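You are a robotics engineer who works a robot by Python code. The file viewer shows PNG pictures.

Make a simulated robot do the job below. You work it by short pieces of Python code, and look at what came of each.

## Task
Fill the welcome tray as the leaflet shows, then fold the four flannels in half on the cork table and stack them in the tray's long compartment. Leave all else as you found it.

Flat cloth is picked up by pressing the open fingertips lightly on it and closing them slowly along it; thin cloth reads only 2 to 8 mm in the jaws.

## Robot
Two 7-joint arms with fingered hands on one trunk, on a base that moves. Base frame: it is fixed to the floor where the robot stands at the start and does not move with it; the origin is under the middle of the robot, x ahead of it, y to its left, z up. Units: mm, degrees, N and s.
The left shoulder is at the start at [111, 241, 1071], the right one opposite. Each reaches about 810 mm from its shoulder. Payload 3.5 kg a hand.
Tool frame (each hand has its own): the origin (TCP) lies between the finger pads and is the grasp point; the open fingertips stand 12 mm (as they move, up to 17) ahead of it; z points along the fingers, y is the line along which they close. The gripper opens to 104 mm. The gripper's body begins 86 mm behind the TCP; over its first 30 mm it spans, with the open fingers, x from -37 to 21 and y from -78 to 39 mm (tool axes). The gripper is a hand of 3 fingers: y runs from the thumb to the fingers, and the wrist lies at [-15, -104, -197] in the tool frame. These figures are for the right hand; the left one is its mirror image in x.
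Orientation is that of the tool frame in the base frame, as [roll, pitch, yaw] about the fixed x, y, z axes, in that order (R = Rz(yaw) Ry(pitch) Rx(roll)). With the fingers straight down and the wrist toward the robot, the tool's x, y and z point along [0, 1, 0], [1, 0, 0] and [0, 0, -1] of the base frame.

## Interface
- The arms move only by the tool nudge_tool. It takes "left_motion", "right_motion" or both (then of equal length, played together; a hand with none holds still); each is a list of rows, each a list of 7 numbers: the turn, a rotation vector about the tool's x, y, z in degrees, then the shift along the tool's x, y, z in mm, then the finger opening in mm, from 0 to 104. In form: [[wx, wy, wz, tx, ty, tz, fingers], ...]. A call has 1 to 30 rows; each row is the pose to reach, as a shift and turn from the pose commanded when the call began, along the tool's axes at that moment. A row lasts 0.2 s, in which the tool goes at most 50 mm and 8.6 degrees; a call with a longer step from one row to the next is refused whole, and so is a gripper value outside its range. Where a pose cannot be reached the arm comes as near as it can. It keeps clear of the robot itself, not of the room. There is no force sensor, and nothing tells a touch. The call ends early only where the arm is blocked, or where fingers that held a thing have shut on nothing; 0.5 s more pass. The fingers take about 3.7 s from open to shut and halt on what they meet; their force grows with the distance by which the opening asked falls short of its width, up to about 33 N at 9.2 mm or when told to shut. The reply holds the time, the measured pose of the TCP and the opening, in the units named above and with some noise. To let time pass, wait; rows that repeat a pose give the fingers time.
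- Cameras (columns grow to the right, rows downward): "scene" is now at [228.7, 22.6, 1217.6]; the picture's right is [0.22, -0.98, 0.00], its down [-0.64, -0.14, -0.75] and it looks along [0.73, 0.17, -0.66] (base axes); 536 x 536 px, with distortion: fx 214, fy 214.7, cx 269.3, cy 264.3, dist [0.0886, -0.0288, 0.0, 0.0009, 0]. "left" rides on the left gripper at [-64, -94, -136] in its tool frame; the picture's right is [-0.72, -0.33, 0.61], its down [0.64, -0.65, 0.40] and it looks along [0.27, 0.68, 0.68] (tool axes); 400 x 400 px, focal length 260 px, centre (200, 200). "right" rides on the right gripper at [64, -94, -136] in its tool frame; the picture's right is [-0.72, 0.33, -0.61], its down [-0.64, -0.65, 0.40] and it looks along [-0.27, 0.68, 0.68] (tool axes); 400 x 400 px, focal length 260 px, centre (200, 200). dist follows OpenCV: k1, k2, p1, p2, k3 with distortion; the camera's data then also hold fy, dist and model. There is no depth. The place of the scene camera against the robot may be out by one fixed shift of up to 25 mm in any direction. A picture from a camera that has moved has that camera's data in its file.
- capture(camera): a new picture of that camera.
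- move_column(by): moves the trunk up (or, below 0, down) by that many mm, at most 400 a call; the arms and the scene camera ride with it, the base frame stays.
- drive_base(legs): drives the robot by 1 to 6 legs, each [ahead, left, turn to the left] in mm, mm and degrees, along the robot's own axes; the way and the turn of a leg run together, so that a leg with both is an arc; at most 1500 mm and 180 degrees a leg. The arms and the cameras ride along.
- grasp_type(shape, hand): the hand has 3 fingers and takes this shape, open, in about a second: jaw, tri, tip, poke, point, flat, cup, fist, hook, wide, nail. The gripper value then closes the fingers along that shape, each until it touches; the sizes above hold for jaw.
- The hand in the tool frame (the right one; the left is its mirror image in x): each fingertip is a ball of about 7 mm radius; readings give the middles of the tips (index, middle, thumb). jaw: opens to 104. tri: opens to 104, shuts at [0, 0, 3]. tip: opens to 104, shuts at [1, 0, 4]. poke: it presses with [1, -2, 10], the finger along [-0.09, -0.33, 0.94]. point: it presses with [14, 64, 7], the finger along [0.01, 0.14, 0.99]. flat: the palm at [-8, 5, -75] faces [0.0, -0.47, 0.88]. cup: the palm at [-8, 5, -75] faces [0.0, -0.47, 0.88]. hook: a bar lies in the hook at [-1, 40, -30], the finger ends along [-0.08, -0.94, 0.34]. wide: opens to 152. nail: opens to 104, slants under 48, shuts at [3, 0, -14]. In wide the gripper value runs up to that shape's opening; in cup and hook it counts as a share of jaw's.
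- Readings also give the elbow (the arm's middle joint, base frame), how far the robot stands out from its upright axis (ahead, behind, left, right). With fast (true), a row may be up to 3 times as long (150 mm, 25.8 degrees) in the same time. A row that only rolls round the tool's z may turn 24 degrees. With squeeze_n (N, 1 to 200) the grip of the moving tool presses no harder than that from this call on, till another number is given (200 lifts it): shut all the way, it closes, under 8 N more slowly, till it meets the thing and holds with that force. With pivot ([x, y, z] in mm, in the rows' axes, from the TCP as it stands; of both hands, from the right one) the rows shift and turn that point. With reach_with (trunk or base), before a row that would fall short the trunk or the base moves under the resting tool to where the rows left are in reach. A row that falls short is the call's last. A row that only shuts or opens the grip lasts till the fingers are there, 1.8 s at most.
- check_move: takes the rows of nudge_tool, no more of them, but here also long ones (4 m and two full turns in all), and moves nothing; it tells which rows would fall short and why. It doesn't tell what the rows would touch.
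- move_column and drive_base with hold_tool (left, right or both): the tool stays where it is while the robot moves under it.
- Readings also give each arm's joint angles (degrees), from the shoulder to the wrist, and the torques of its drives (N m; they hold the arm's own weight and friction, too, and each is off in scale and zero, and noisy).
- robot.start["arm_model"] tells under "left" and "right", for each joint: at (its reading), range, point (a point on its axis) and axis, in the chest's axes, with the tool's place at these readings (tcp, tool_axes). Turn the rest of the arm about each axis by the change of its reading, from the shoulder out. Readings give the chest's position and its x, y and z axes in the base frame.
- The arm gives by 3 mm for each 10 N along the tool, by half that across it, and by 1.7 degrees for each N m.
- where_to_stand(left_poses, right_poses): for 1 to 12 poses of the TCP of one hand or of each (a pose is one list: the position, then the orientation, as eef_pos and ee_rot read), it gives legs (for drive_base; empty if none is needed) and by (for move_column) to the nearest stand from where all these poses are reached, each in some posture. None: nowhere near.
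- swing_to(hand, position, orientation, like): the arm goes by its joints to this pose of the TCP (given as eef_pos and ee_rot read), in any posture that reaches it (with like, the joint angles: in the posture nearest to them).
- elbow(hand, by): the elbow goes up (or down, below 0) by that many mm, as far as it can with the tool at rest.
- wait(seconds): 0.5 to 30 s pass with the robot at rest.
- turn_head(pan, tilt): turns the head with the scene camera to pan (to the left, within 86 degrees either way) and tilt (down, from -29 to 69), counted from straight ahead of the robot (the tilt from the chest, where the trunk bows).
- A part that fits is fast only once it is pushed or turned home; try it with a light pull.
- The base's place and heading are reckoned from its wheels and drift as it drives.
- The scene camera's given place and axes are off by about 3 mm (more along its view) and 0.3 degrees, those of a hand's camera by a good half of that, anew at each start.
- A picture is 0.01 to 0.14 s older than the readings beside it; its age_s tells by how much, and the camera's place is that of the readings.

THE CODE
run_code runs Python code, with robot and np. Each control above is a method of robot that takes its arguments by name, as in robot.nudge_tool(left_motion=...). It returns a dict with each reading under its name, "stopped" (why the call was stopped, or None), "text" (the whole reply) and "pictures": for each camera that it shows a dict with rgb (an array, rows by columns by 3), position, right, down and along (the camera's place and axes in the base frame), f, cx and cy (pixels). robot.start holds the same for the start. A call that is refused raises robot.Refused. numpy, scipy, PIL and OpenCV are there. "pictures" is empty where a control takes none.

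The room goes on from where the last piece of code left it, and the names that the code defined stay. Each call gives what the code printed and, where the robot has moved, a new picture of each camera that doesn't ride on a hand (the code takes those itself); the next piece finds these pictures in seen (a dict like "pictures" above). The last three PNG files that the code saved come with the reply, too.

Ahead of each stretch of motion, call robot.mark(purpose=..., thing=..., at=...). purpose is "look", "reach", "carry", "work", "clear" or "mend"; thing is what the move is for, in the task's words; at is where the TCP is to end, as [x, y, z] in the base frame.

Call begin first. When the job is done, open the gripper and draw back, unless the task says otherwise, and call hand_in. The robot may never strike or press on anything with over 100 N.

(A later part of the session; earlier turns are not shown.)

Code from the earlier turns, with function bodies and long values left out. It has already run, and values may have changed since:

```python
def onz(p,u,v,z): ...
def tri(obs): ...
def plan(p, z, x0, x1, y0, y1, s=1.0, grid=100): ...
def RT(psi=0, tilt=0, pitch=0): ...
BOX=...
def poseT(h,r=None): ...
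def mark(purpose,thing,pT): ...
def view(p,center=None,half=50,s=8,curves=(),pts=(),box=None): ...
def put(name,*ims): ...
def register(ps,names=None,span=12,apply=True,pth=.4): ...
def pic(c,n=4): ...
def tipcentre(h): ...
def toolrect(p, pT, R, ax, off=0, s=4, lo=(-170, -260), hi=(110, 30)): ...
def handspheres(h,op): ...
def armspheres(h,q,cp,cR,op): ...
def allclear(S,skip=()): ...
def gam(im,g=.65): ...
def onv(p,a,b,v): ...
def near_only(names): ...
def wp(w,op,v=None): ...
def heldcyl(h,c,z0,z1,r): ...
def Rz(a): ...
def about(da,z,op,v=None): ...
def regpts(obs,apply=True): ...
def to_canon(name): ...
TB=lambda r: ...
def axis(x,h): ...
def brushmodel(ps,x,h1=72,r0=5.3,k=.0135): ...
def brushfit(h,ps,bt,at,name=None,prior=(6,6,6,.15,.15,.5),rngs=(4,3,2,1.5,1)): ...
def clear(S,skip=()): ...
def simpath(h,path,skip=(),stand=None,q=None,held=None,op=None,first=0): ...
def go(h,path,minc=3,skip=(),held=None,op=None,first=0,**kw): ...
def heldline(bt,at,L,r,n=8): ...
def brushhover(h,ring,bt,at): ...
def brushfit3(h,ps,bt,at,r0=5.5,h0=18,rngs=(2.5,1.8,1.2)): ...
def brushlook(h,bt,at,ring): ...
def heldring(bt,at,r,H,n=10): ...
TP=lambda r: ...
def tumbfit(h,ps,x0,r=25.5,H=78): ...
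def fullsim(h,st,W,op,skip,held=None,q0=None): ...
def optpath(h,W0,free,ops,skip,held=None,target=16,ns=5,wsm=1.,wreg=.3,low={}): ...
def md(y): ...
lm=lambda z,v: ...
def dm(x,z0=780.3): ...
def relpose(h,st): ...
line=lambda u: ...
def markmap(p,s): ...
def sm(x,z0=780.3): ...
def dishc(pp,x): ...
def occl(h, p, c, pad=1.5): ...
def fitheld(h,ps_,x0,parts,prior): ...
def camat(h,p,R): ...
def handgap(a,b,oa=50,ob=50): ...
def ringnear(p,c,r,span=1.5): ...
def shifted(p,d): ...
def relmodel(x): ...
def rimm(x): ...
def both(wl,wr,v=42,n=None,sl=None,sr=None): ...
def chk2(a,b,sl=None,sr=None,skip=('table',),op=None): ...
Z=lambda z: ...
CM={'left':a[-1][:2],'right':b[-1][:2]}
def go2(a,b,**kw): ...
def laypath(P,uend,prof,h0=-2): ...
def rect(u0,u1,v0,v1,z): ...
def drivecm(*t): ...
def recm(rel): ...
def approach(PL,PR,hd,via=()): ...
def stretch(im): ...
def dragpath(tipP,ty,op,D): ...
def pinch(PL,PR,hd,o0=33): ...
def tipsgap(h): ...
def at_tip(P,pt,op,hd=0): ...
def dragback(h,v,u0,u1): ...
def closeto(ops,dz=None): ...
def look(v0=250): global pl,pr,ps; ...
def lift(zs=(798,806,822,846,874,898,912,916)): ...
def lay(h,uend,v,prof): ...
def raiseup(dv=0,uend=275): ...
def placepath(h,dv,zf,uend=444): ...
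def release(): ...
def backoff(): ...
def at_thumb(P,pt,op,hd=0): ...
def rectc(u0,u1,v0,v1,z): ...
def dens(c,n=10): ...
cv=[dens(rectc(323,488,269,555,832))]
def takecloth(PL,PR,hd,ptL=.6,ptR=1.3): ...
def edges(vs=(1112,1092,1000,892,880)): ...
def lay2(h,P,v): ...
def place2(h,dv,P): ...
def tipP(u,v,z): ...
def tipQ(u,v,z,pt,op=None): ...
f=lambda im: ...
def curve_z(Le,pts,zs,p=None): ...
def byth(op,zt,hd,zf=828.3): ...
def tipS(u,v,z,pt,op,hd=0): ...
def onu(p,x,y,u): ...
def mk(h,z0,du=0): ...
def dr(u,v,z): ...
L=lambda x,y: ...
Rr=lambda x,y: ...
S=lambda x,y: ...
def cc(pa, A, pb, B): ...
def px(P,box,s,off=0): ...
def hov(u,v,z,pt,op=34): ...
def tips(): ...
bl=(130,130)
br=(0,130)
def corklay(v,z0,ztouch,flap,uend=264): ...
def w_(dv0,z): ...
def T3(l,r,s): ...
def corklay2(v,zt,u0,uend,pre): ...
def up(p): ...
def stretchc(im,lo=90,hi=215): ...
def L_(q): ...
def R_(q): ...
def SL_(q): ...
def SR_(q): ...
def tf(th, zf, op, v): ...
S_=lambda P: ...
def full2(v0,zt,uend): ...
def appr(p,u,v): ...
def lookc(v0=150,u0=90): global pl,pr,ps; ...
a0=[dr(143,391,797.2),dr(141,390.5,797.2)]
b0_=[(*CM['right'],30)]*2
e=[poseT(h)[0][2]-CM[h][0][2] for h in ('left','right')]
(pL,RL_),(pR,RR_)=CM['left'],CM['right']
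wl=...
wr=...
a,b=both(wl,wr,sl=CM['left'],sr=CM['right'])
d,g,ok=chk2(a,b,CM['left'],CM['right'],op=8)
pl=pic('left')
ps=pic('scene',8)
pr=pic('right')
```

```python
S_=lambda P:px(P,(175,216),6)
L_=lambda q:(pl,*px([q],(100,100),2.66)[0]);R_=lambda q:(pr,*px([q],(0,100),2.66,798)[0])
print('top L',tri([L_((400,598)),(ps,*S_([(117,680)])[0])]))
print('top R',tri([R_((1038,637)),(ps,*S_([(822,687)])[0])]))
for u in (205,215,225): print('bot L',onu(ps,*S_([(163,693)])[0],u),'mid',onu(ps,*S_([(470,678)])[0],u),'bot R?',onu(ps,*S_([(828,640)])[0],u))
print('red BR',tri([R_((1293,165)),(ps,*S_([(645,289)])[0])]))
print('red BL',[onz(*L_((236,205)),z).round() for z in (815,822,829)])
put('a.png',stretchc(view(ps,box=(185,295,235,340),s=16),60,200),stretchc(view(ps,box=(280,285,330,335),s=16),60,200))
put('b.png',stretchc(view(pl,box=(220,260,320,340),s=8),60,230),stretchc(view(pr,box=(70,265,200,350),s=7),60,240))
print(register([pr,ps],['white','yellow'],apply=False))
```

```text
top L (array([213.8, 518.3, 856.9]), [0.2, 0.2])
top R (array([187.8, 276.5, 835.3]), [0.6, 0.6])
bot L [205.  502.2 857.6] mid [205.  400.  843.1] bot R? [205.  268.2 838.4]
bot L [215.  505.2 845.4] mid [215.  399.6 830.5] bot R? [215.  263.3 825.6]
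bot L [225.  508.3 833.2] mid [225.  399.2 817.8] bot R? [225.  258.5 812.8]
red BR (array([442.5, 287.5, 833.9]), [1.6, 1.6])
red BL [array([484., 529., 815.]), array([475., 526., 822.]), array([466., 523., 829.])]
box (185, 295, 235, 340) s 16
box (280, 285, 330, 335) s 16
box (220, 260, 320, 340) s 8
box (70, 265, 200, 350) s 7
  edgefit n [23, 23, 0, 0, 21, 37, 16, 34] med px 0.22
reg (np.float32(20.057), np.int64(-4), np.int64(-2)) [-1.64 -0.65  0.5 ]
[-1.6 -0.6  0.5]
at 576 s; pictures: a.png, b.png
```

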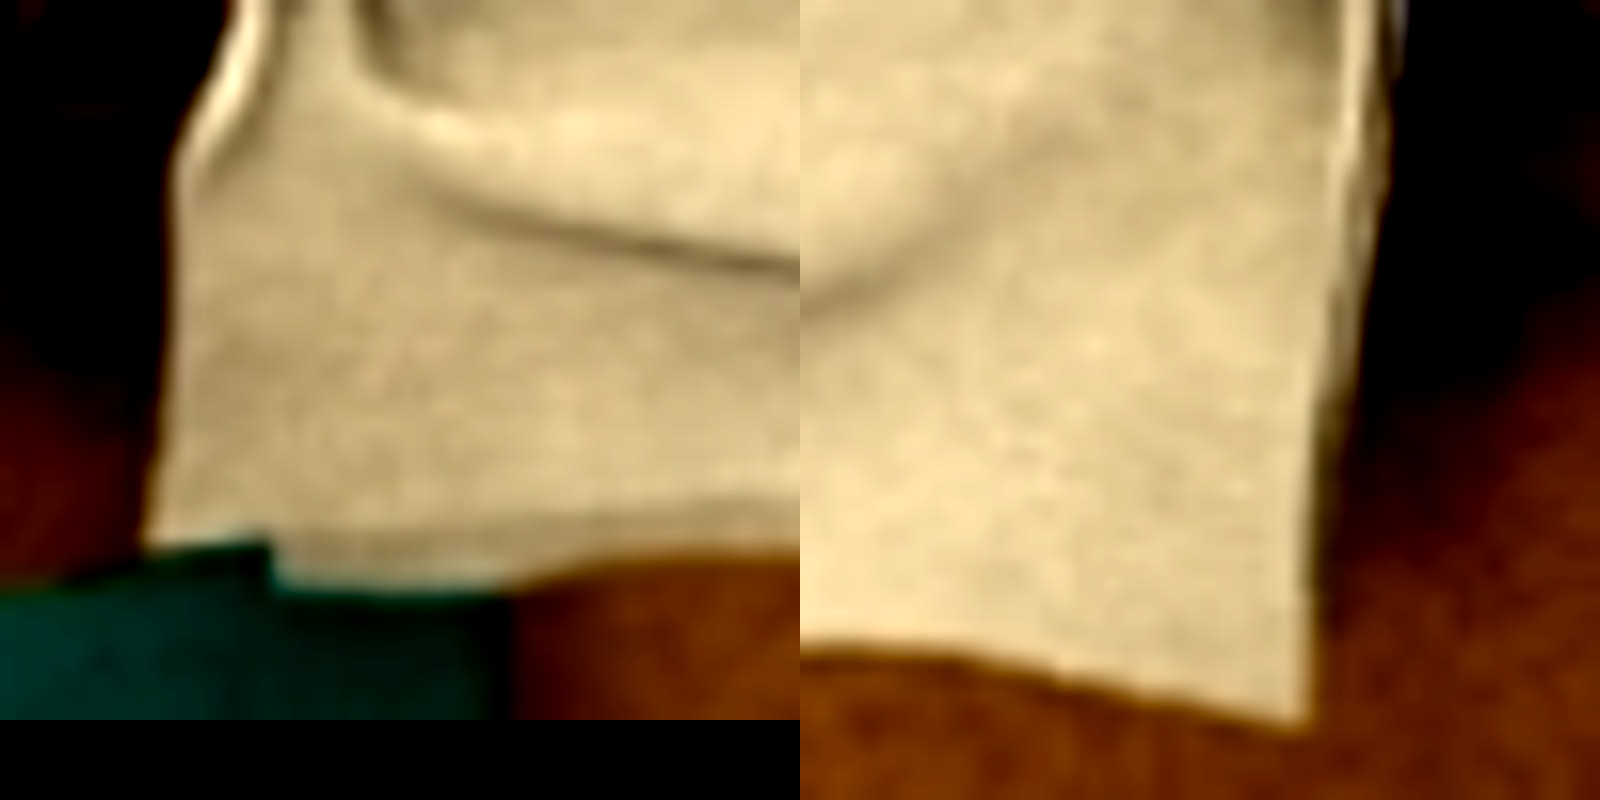

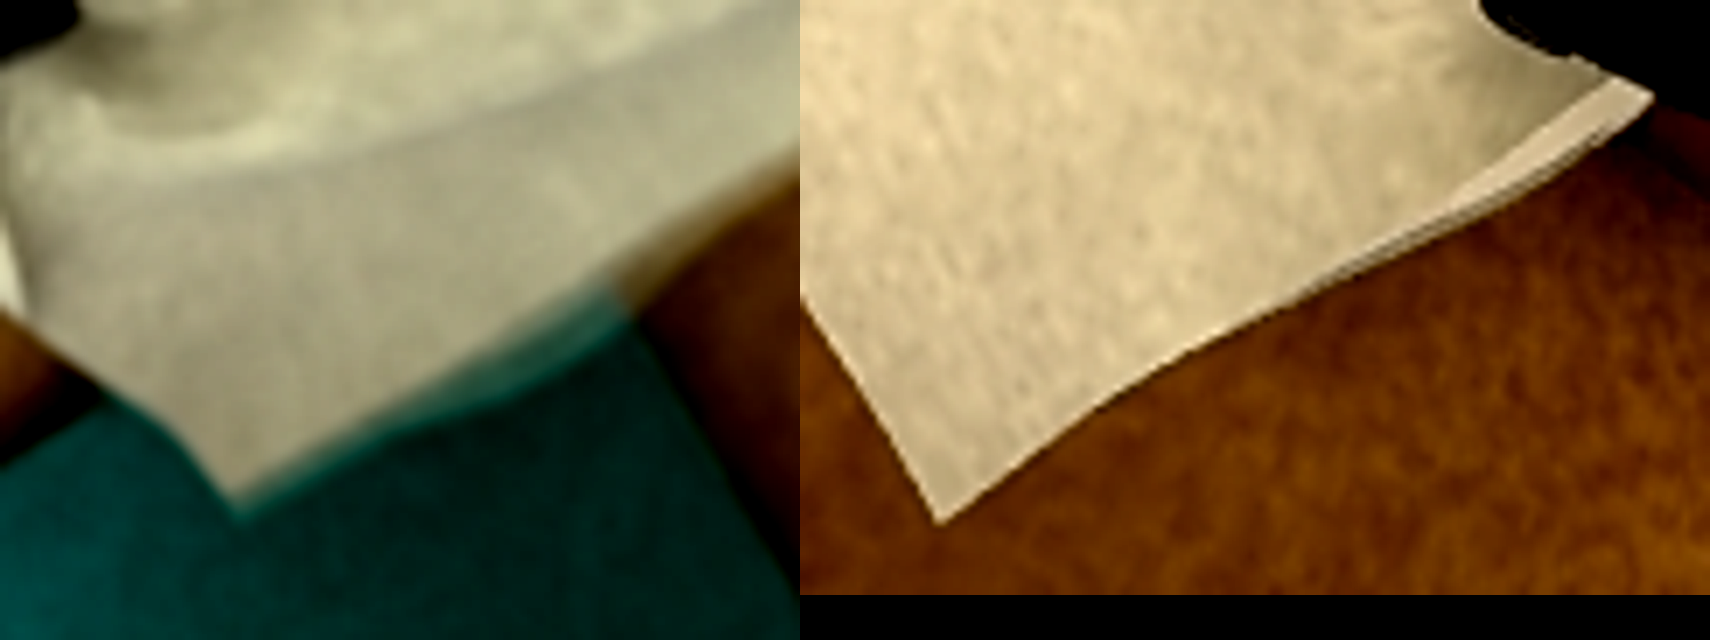

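```python
def traylay(v0,v1,P): return [(np.array([u,v0+(v1-v0)*min(1,(i+1)/3),z]),RT(0,0,pt),0) for i,(u,z,pt) in enumerate(P)]
a=traylay(480,503,[(252,953,2),(283,959,1),(318,961,0),(350,958,0),(374,947,0),(391,930,0),(410,914,3),(430,896,7),(447,875,11),(458,856,14),(462,846,15),(463,844,15)])
b=traylay(279,302,[(252,954,2),(283,962,1),(319,966,0),(353,963,0),(379,952,0),(396,935,0),(414,918,3),(433,899,7),(449,876,11),(459,856,14),(462,845,15),(463,842,15)])
mark('carry','cream flannel',b[-1][0])
d,g,ok=chk2(a,b,CM['left'],CM['right'],op=8);assert ok and d>3
go2(a,b);tips()
pl=pic('left');pr=pic('right');ps=pic('scene',8)
put('a.png',gam(view(pl,box=(0,0,400,400),s=2,curves=cv),.85),gam(view(pr,box=(0,0,400,400),s=2,curves=cv),.85))
put('b.png',gam(view(ps,box=(170,230,320,330),s=8,curves=cv),.85))
```

```text
sim left rows 12 ikerr 0.0 margin 29 q [ 95.   9. -86.  48.  40. -50.  57.] [('wback', 12, (11, 0)), ('wleft', 33, (11, 9)), ('tfloor', 38, (11, 18)), ('leaflet', 49, (11, 35))]
 sim right rows 12 ikerr 0.1 margin 25 q [ 94.  11. -83.  49.  40. -48.  53.] [('wback', 11, (11, 0)), ('wright', 15, (11, 9)), ('trayblock', 32, (11, 9)), ('tfloor', 36, (11, 18))]
 gap 31 every row is in reach
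t 579.8 left stopped None T [463.5 503.5 844.4] open 0.0 q [97.0, 9.1, -89.9, 48.2, 42.8, -48.7, 58.5] chest [-241.2  420.7 1081.4] ('err', array([0.5, 0.5, 0.4]), np.float64(0.21))
t 579.8 right stopped None T [463.3 302.2 842.7] open 1.3 q [92.4, 11.1, -78.9, 49.1, 37.5, -49.5, 51.2] chest [-241.2  420.7 1081.4] ('err', array([0.3, 0.2, 0.7]), np.float64(0.23))
left [[473.3, 498.4, 841.1], [468.2, 515.6, 843.6], [459.3, 502.4, 841.8]] [14.5 16. ]
right [[470.7, 309.4, 840.9], [467.4, 292.7, 840.7], [457.3, 304.9, 838.8]] [14.3 16. ]
box (0, 0, 400, 400) s 2
box (0, 0, 400, 400) s 2
box (170, 230, 320, 330) s 8
at 580 s; pictures: scene, a.png, b.png
```

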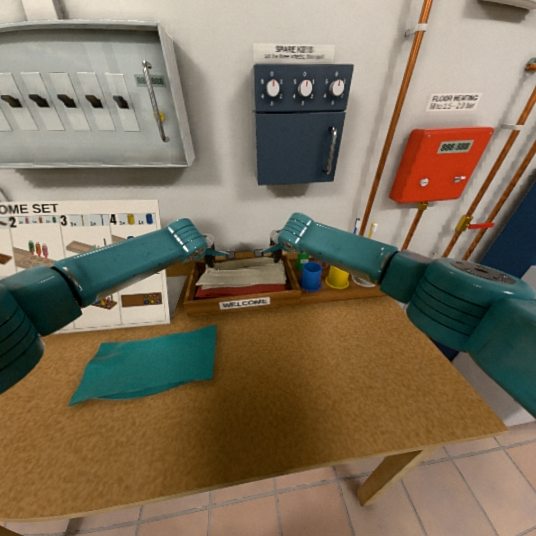

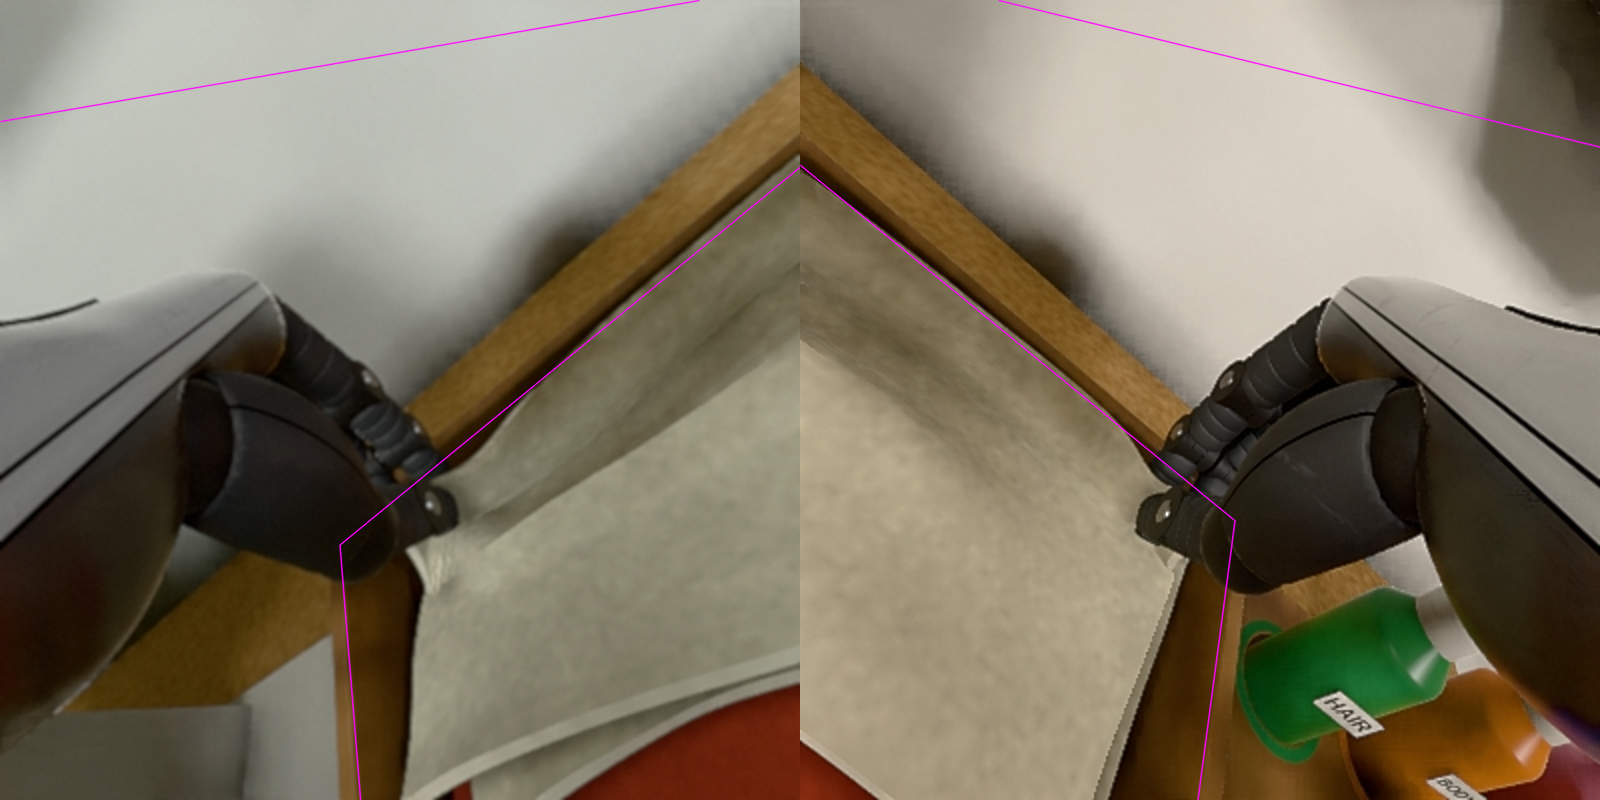

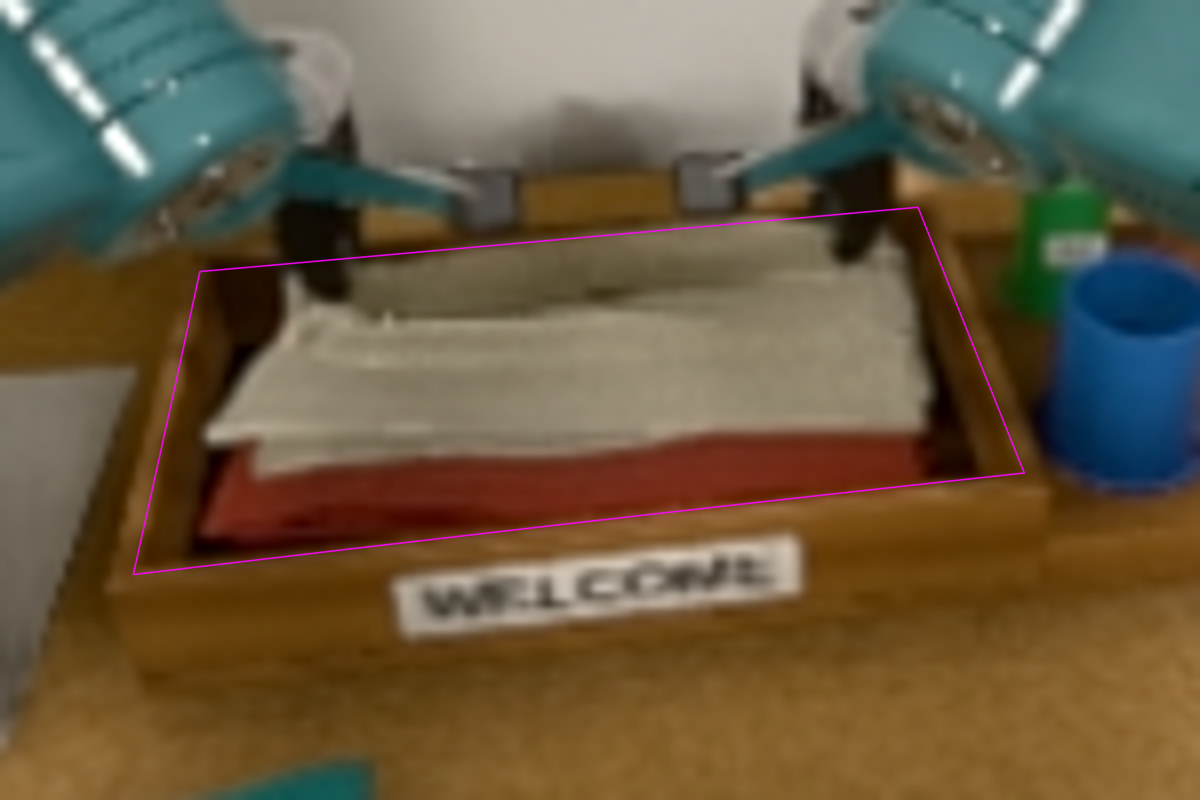

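```python
mark('clear','cream flannel',(410,304,920))
(pL,RL_),(pR,RR_)=CM['left'],CM['right']
go2([(pL+[0,0,1],RL_,22)],[(pR+[0,0,2],RR_,22)])
prof=((0,11,15,26),(-3,32,13,30),(-20,58,8,31),(-53,76,2,31))
a=[(pL+[du,0,dz],RT(0,0,pt),o) for du,dz,pt,o in prof];b=[(pR+[du,dz/38,dz*1.03],RT(0,0,pt),o) for du,dz,pt,o in prof]
d,g,ok=chk2(a,b,CM['left'],CM['right']);assert ok and d>3
go2(a,b)
pl=pic('left');pr=pic('right');ps=pic('scene',8)
put('a.png',gam(view(pl,box=(130,130,400,400),s=3,curves=cv),.85),gam(view(pr,box=(0,130,270,400),s=3,curves=cv),.85))
put('b.png',gam(view(ps,box=(180,245,310,315),s=11),.9))
```

```text
t 580.5 left stopped None T [463.6 503.6 844.6] open 13.0 q [97.0, 9.1, -89.9, 48.2, 42.8, -48.7, 58.5] chest [-241.2  420.7 1081.3] ('err', array([ 0.6,  0.6, -0.4]), np.float64(0.21))
t 580.5 right stopped None T [463.1 302.3 843.8] open 13.3 q [92.5, 11.1, -78.9, 49.2, 37.7, -49.6, 51.1] chest [-241.2  420.7 1081.3] ('err', array([ 0.1,  0.3, -0.2]), np.float64(0.29))
 sim left rows 4 ikerr 0.0 margin 32 q [104.  12. -81.  57.  57. -70.  48.] [('wback', 18, (0, 0)), ('wleft', 39, (0, 9)), ('tfloor', 46, (0, 18)), ('leaflet', 50, (0, 34))]
 sim right rows 4 ikerr 0.0 margin 34 q [101.  14. -74.  57.  53. -71.  43.] [('wback', 16, (0, 0)), ('wright', 23, (0, 9)), ('trayblock', 43, (0, 18)), ('tfloor', 45, (0, 18))]
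 gap 29 every row is in reach
t 582.0 left stopped None T [409.9 503.8 920.3] open 30.1 q [106.6, 13.0, -85.9, 57.7, 59.9, -68.1, 49.9] chest [-240.8  420.8 1080.6] ('err', array([-0.1,  0.8,  0.3]), np.float64(0.53))
t 582.0 right stopped None T [410.1 303.5 920.6] open 31.8 q [100.7, 13.7, -72.9, 57.4, 52.0, -72.1, 42.7] chest [-240.8  420.8 1080.6] ('err', array([ 0.1, -0.5,  0.3]), np.float64(0.27))
box (130, 130, 400, 400) s 3
box (0, 130, 270, 400) s 3
box (180, 245, 310, 315) s 11
at 582 s; pictures: scene, a.png, b.png
```

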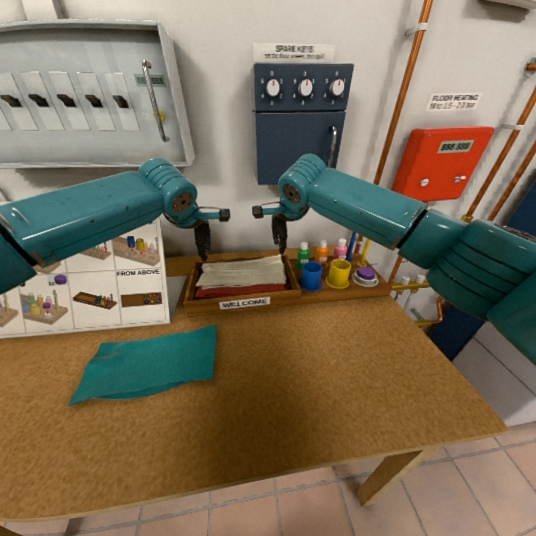

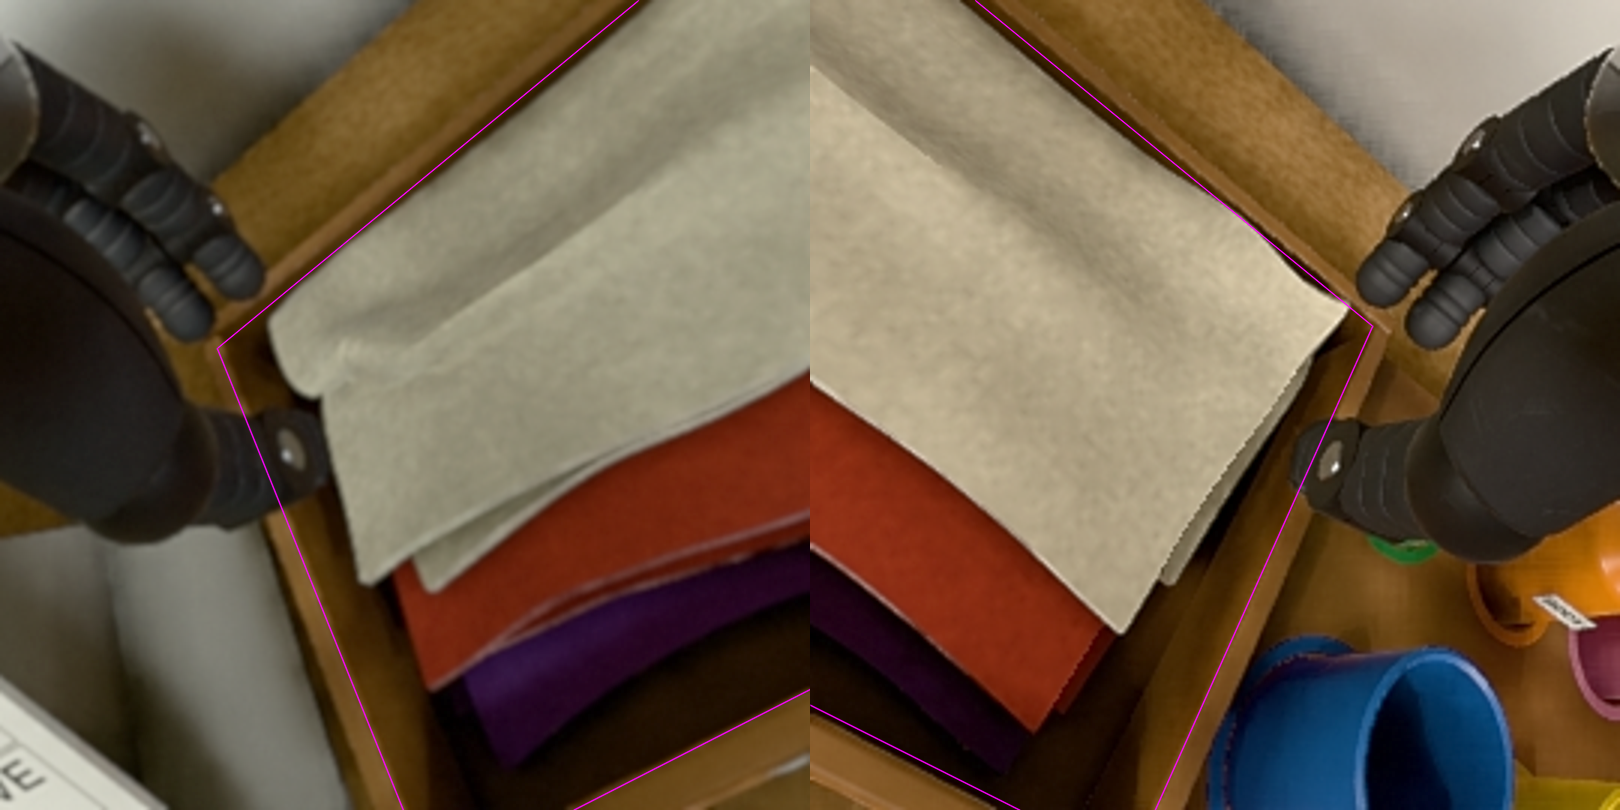

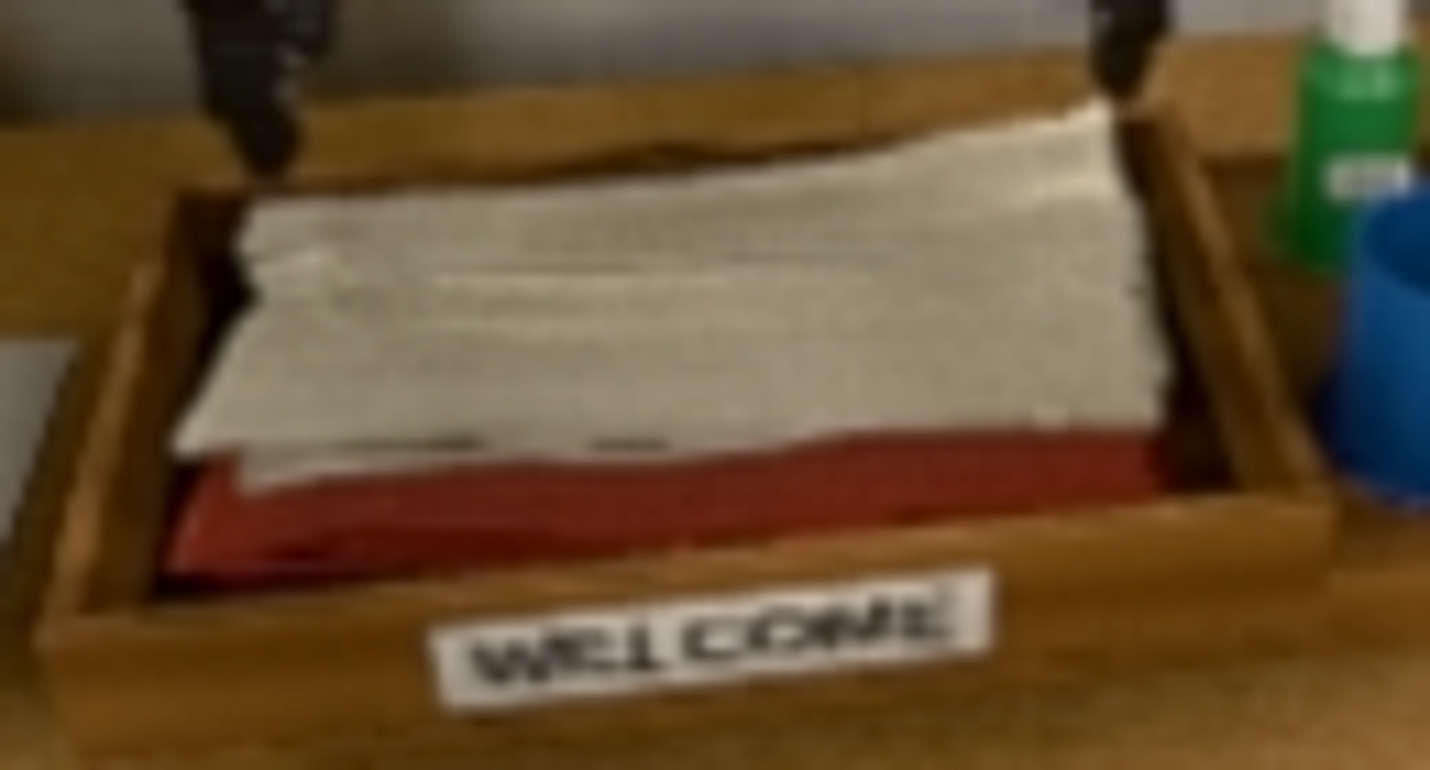

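```python
def TL(l,s): return tri([(pl,*px([l],bl,3)[0]),(ps,*px([s],(180,245),11)[0])])
def TR(r,s): return tri([(pr,*px([r],br,3,810)[0]),(ps,*px([s],(180,245),11)[0])])
print('top FL',TL((362,585),(173,452)));print('bot FL',TL((430,592),(243,490)))
print('top FR',TR((1122,633),(1160,428)));print('bot FR',TR((1172,585),(1172,385)))
print('BL',TL((268,318),(252,203)));print('BR',TR((1350,308),(1108,100)))
print('red FL',TL((432,690),(165,570)));print('red FR',TR((1037,732),(1160,478)))
cc(pl,px([(320,272),(420,190),(520,110),(620,28)],bl,3),ps,px([(252,203),(400,192),(550,182),(700,170),(850,148),(1000,120),(1108,100)],(180,245),11))
print('ridge');cc(pl,px([(440,330),(520,275),(620,200),(720,135)],bl,3),ps,px([(300,270),(450,272),(600,268),(750,266),(900,258)],(180,245),11))
put('c.png',gam(plan(pl,825,330,510,380,570,3.5),.9),gam(plan(pr,825,330,510,250,440,3.5),.9))
```

```text
top FL (array([389.6, 543.2, 824. ]), [0.5, 0.5])
bot FL (array([379.9, 526.9, 817.5]), [0.8, 0.8])
top FR (array([364.1, 293.6, 818.6]), [0.3, 0.3])
bot FR (array([380.4, 287. , 818.6]), [0.0, 0.0])
BL (array([482.2, 529.9, 834.3]), [0.4, 0.4])
BR (array([475.4, 286.3, 847.9]), [0.5, 0.5])
red FL (array([360.6, 543.4, 810.9]), [0.2, 0.2])
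red FR (array([336.7, 301.2, 826. ]), [0.9, 0.9])
[484.8 504.  832.2] err 0.0 t 0.7
[486.6 457.9 829.9] err 0.1 t 1.8
[486.2 415.7 829.6] err 0.0 t 2.8
[483.2 377.5 833.3] err 0.0 t 3.6
ridge
[431.8 478.  841.2] err 0.0 t 0.9
[432.1 449.9 838.3] err 0.1 t 1.6
[435.4 415.2 832.6] err 0.0 t 2.5
[433.6 384.8 831.2] err 0.1 t 3.2
at 582 s; pictures: c.png
```

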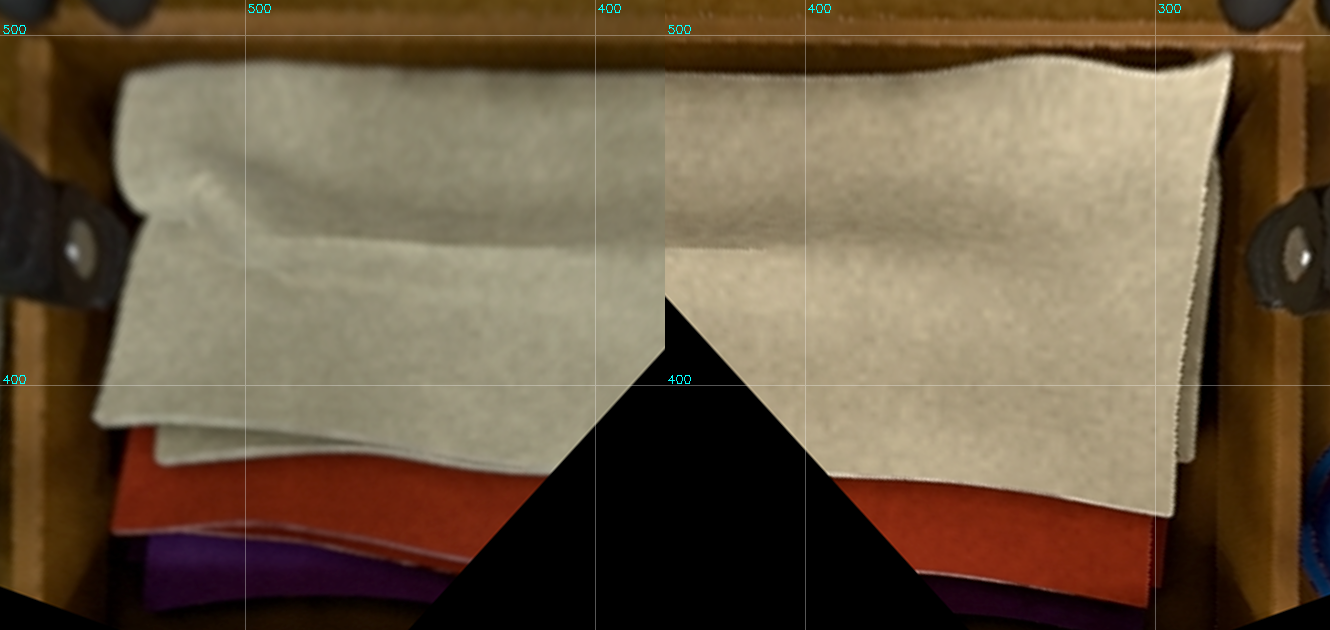

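```python
mark('reach','teal flannel',(260,513,826))
def w_(v0,v1,u1): return [(np.array([345,v0+5,918.]),RT(0,0,0),31,40),(np.array([270,v0+60,900.]),RT(0,0,-2),31,42),(np.array([250,v1-45,868.]),RT(0,0,-3),31,42),(np.array([u1,v1,828.]),RT(0,0,-4),31,28)]
a,b=both(w_(503,712,256),w_(304,513,261),sl=CM['left'],sr=CM['right'])
d,g,ok=chk2(a,b,CM['left'],CM['right']);assert ok and d>10 and g>3
go2(a,b);tips()
pl=pic('left');ps=pic('scene',8);pr=pic('right')
put('a.png',gam(view(pl,box=(100,100,400,400),s=2.66),.8),gam(view(pr,box=(0,100,300,400),s=2.66),.8))
put('b.png',gam(plan(ps,786,60,310,450,800,2.5),.8))
put('c.png',gam(plan(pl,790,110,320,590,780,3.5),.8),gam(plan(pr,790,110,320,460,650,3.5),.8))
```

```text
sim left rows 11 ikerr 0.0 margin 33 q [ 95.  61. -86. 107.  59. -65.  53.] [('leaflet', 36, (10, 4)), ('plate', 42, (10, 0)), ('wfront', 57, (4, 0)), ('wleft', 57, (4, 0))]
 sim right rows 11 ikerr 0.1 margin 17 q [100.  -6. -93.  70.  55. -79.  80.] [('wfront', 10, (10, 3)), ('wleft', 30, (10, 3)), ('tfloor', 35, (10, 0)), ('blue', 59, (1, 9))]
 gap 28 every row is in reach
t 584.8 left stopped None T [256.5 712.9 828.3] open 30.1 q [97.8, 61.3, -90.0, 107.1, 58.6, -64.1, 54.1] chest [-241.   420.7 1081. ] ('err', array([0.5, 0.9, 0.3]), np.float64(0.42))
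t 584.8 right stopped None T [261.9 513.  827.7] open 31.9 q [95.2, -6.6, -85.9, 68.7, 47.9, -82.8, 75.8] chest [-241.   420.7 1081. ] ('err', array([ 0.9,  0. , -0.3]), np.float64(0.29))
left [[278.6, 706.7, 822.8], [279.5, 724.4, 822.9], [233.4, 712.4, 827.4]] [45.8 47.9]
right [[284.6, 519.5, 822.0], [284.8, 502.2, 822.6], [238.8, 513.4, 826.5]] [46.4 47.5]
box (100, 100, 400, 400) s 2.66
box (0, 100, 300, 400) s 2.66
at 585 s; pictures: scene, a.png, b.png, c.png
```

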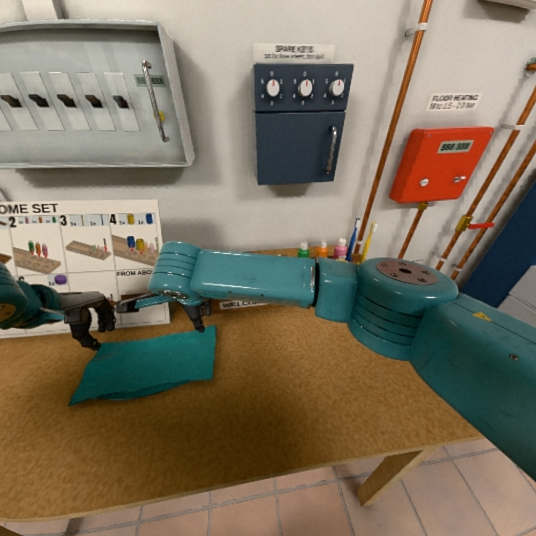

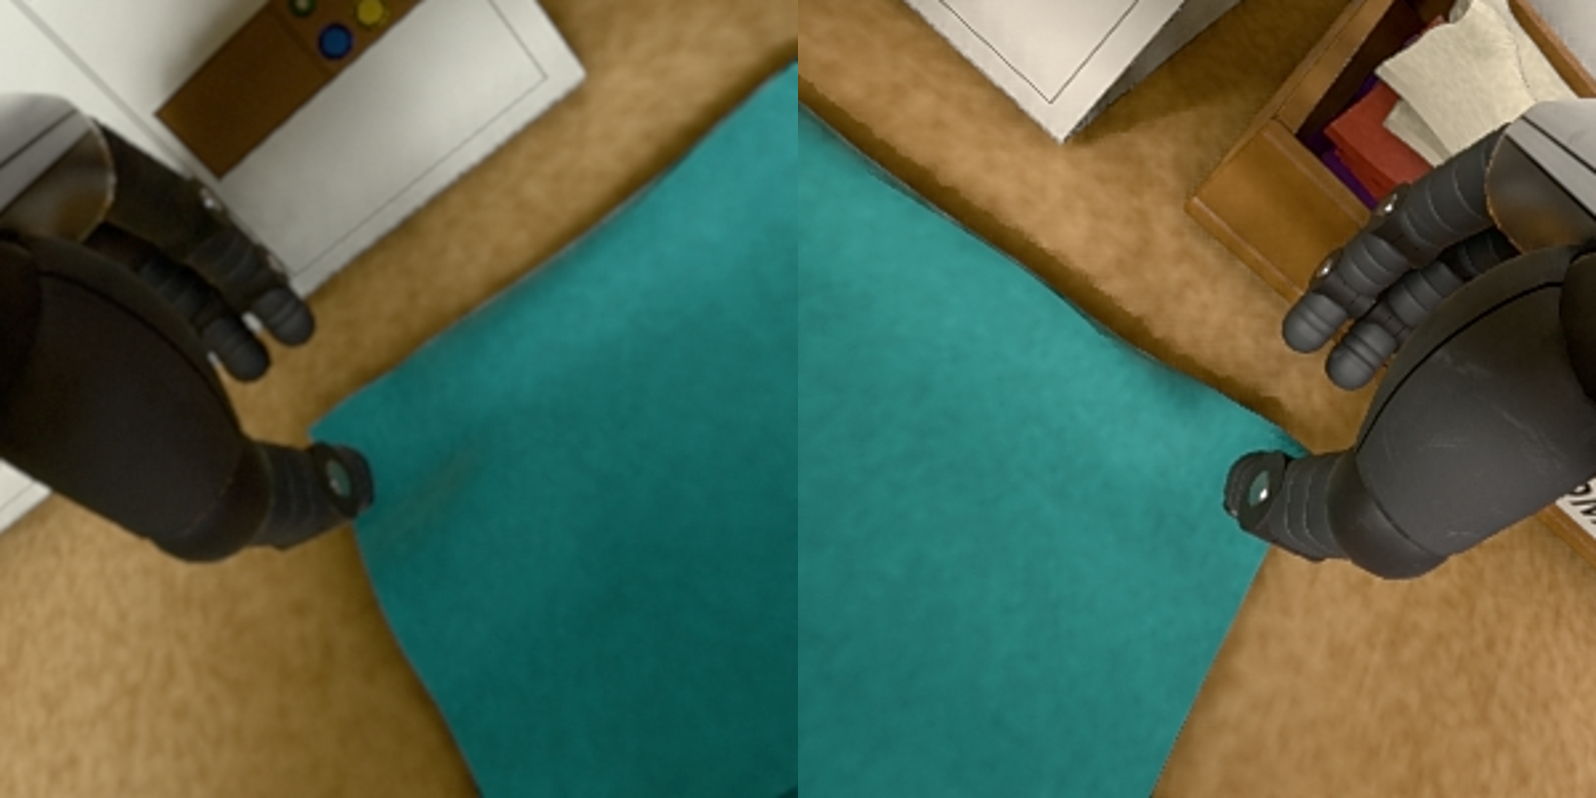

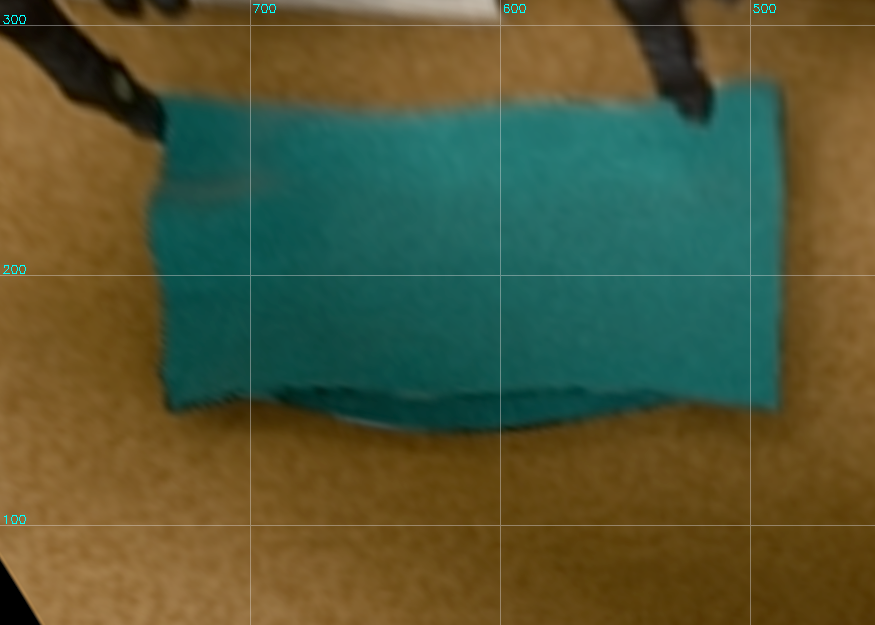

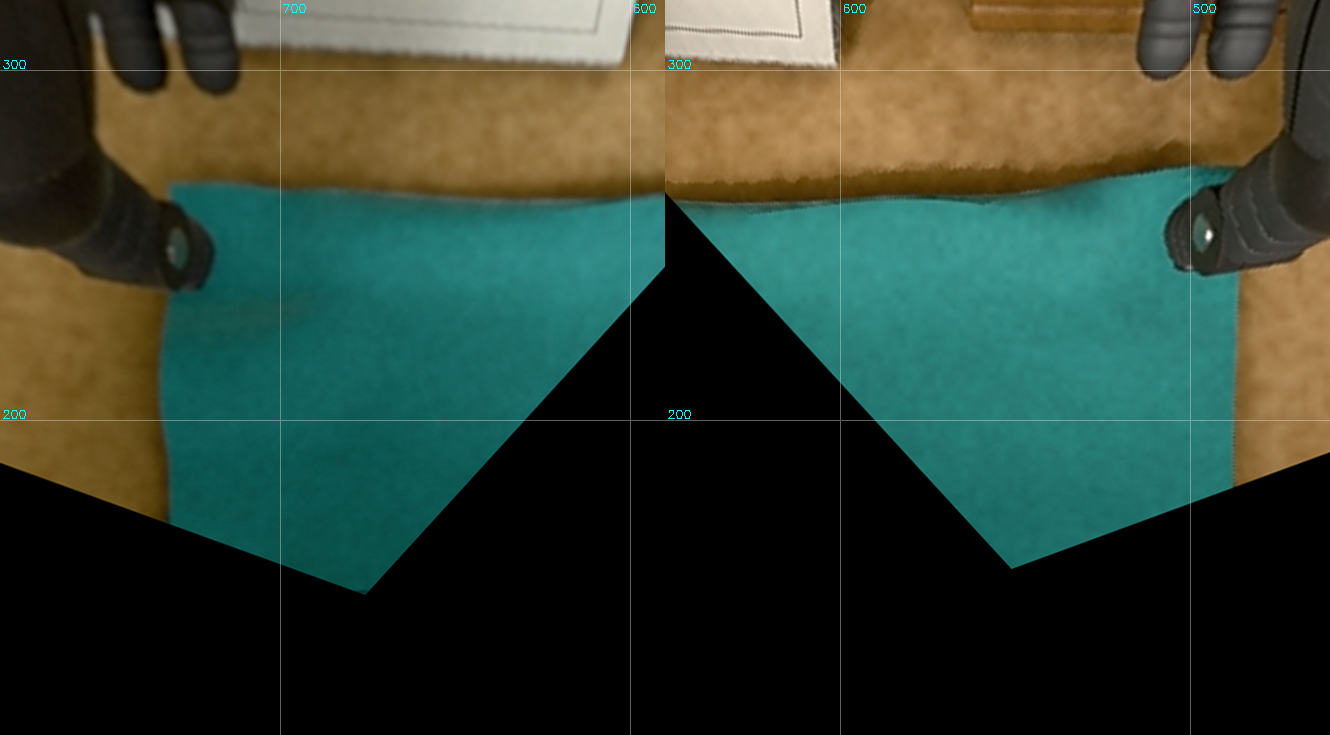

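```python
BOX['wfront']=([316,262,780],[326,563,833])
a=[at_tip([277.5,711,z],-6,o) for z,o in ((810,29),(798,28),(792.3,28),(790.2,28))];b=[at_tip([u,512,z],pt,o) for u,z,pt,o in ((282,810,-4,29),(281,798,-4,28),(280.5,792,-4.5,28),(280.2,789.8,-5.5,28))]
d,g,ok=chk2(a,b,CM['left'],CM['right']);print(d);assert ok and d>1.5 and g>3
go2(a,b);tips()
e=[poseT(h)[0][2]-CM[h][0][2] for h in ('left','right')];print(e)
if max(e)<4:
    (pL,RL_),(pR,RR_)=CM['left'],CM['right']
    ops=[24,20,16,12];du=[-1.8,-3.6,-5.4,-7]
    go2([(pL+[x,0,0],RL_,o) for o,x in zip(ops,du)],[(pR+[x,0,0],RR_,o) for o,x in zip(ops,du)],squeeze_n=25);tips()
pl=pic('left');ps=pic('scene',8);pr=pic('right')
put('a.png',gam(view(pl,box=(140,170,320,350),s=4.5)),gam(view(pr,box=(80,170,260,350),s=4.5)))
put('b.png',gam(plan(ps,786,60,310,450,800,2.5),.8))
```

```text
sim left rows 4 ikerr 0.0 margin 39 q [ 91.  59. -86. 104.  57. -63.  52.] [('leaflet', 19, (3, 4)), ('plate', 21, (3, 2)), ('wleft', 130, (1, 4)), ('wfront', 130, (1, 4))]
 sim right rows 4 ikerr 0.1 margin 16 q [ 94.  -7. -90.  67.  49. -79.  77.] [('wfront', 2, (3, 4)), ('tfloor', 16, (3, 2)), ('wleft', 25, (3, 4)), ('leaflet', 67, (3, 4))]
 gap 29 every row is in reach
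2.2891076770405334
t 586.1 left stopped None T [256.8 711.8 797.3] open 28.9 q [94.5, 59.5, -90.8, 103.8, 57.8, -61.8, 53.8] chest [-241.9  420.6 1081.1] ('err', array([-0.2,  0.8,  0.9]), np.float64(0.31))
t 586.1 right stopped None T [258.2 513.3 797. ] open 26.2 q [91.8, -6.7, -87.1, 67.5, 46.1, -80.3, 76.1] chest [-241.9  420.6 1081.1] ('err', array([-1.5,  1.3,  1.2]), np.float64(0.46))
left [[277.2, 705.9, 790.5], [276.9, 723.1, 791.2], [234.6, 711.2, 795.6]] [43.2 44.1]
right [[279.3, 519.3, 790.8], [276.6, 502.1, 791.2], [236.0, 513.3, 795.4]] [43.9 42.3]
[np.float64(0.9268146899061094), np.float64(1.2056544036066725)]
t 587.5 left stopped None T [250.7 711.8 797.4] open 12.4 q [94.3, 60.5, -90.7, 105.6, 57.3, -62.1, 54.6] chest [-241.2  420.7 1081.1] ('err', array([0.6, 0.8, 1. ]), np.float64(0.34))
t 587.5 right stopped None T [253.1 512.3 796.7] open 12.4 q [91.6, -6.2, -87.0, 69.1, 46.1, -81.2, 76.7] chest [-241.2  420.7 1081.1] ('err', array([0.4, 0.3, 0.9]), np.float64(0.22))
left [[259.8, 708.0, 794.3], [259.8, 723.5, 795.5], [246.3, 710.5, 797.4]] [14.1 18.9]
right [[262.6, 518.5, 792.5], [261.9, 501.8, 793.8], [247.6, 512.1, 795.7]] [16.7 17.8]
box (140, 170, 320, 350) s 4.5
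box (80, 170, 260, 350) s 4.5
at 588 s; pictures: scene, a.png, b.png
```

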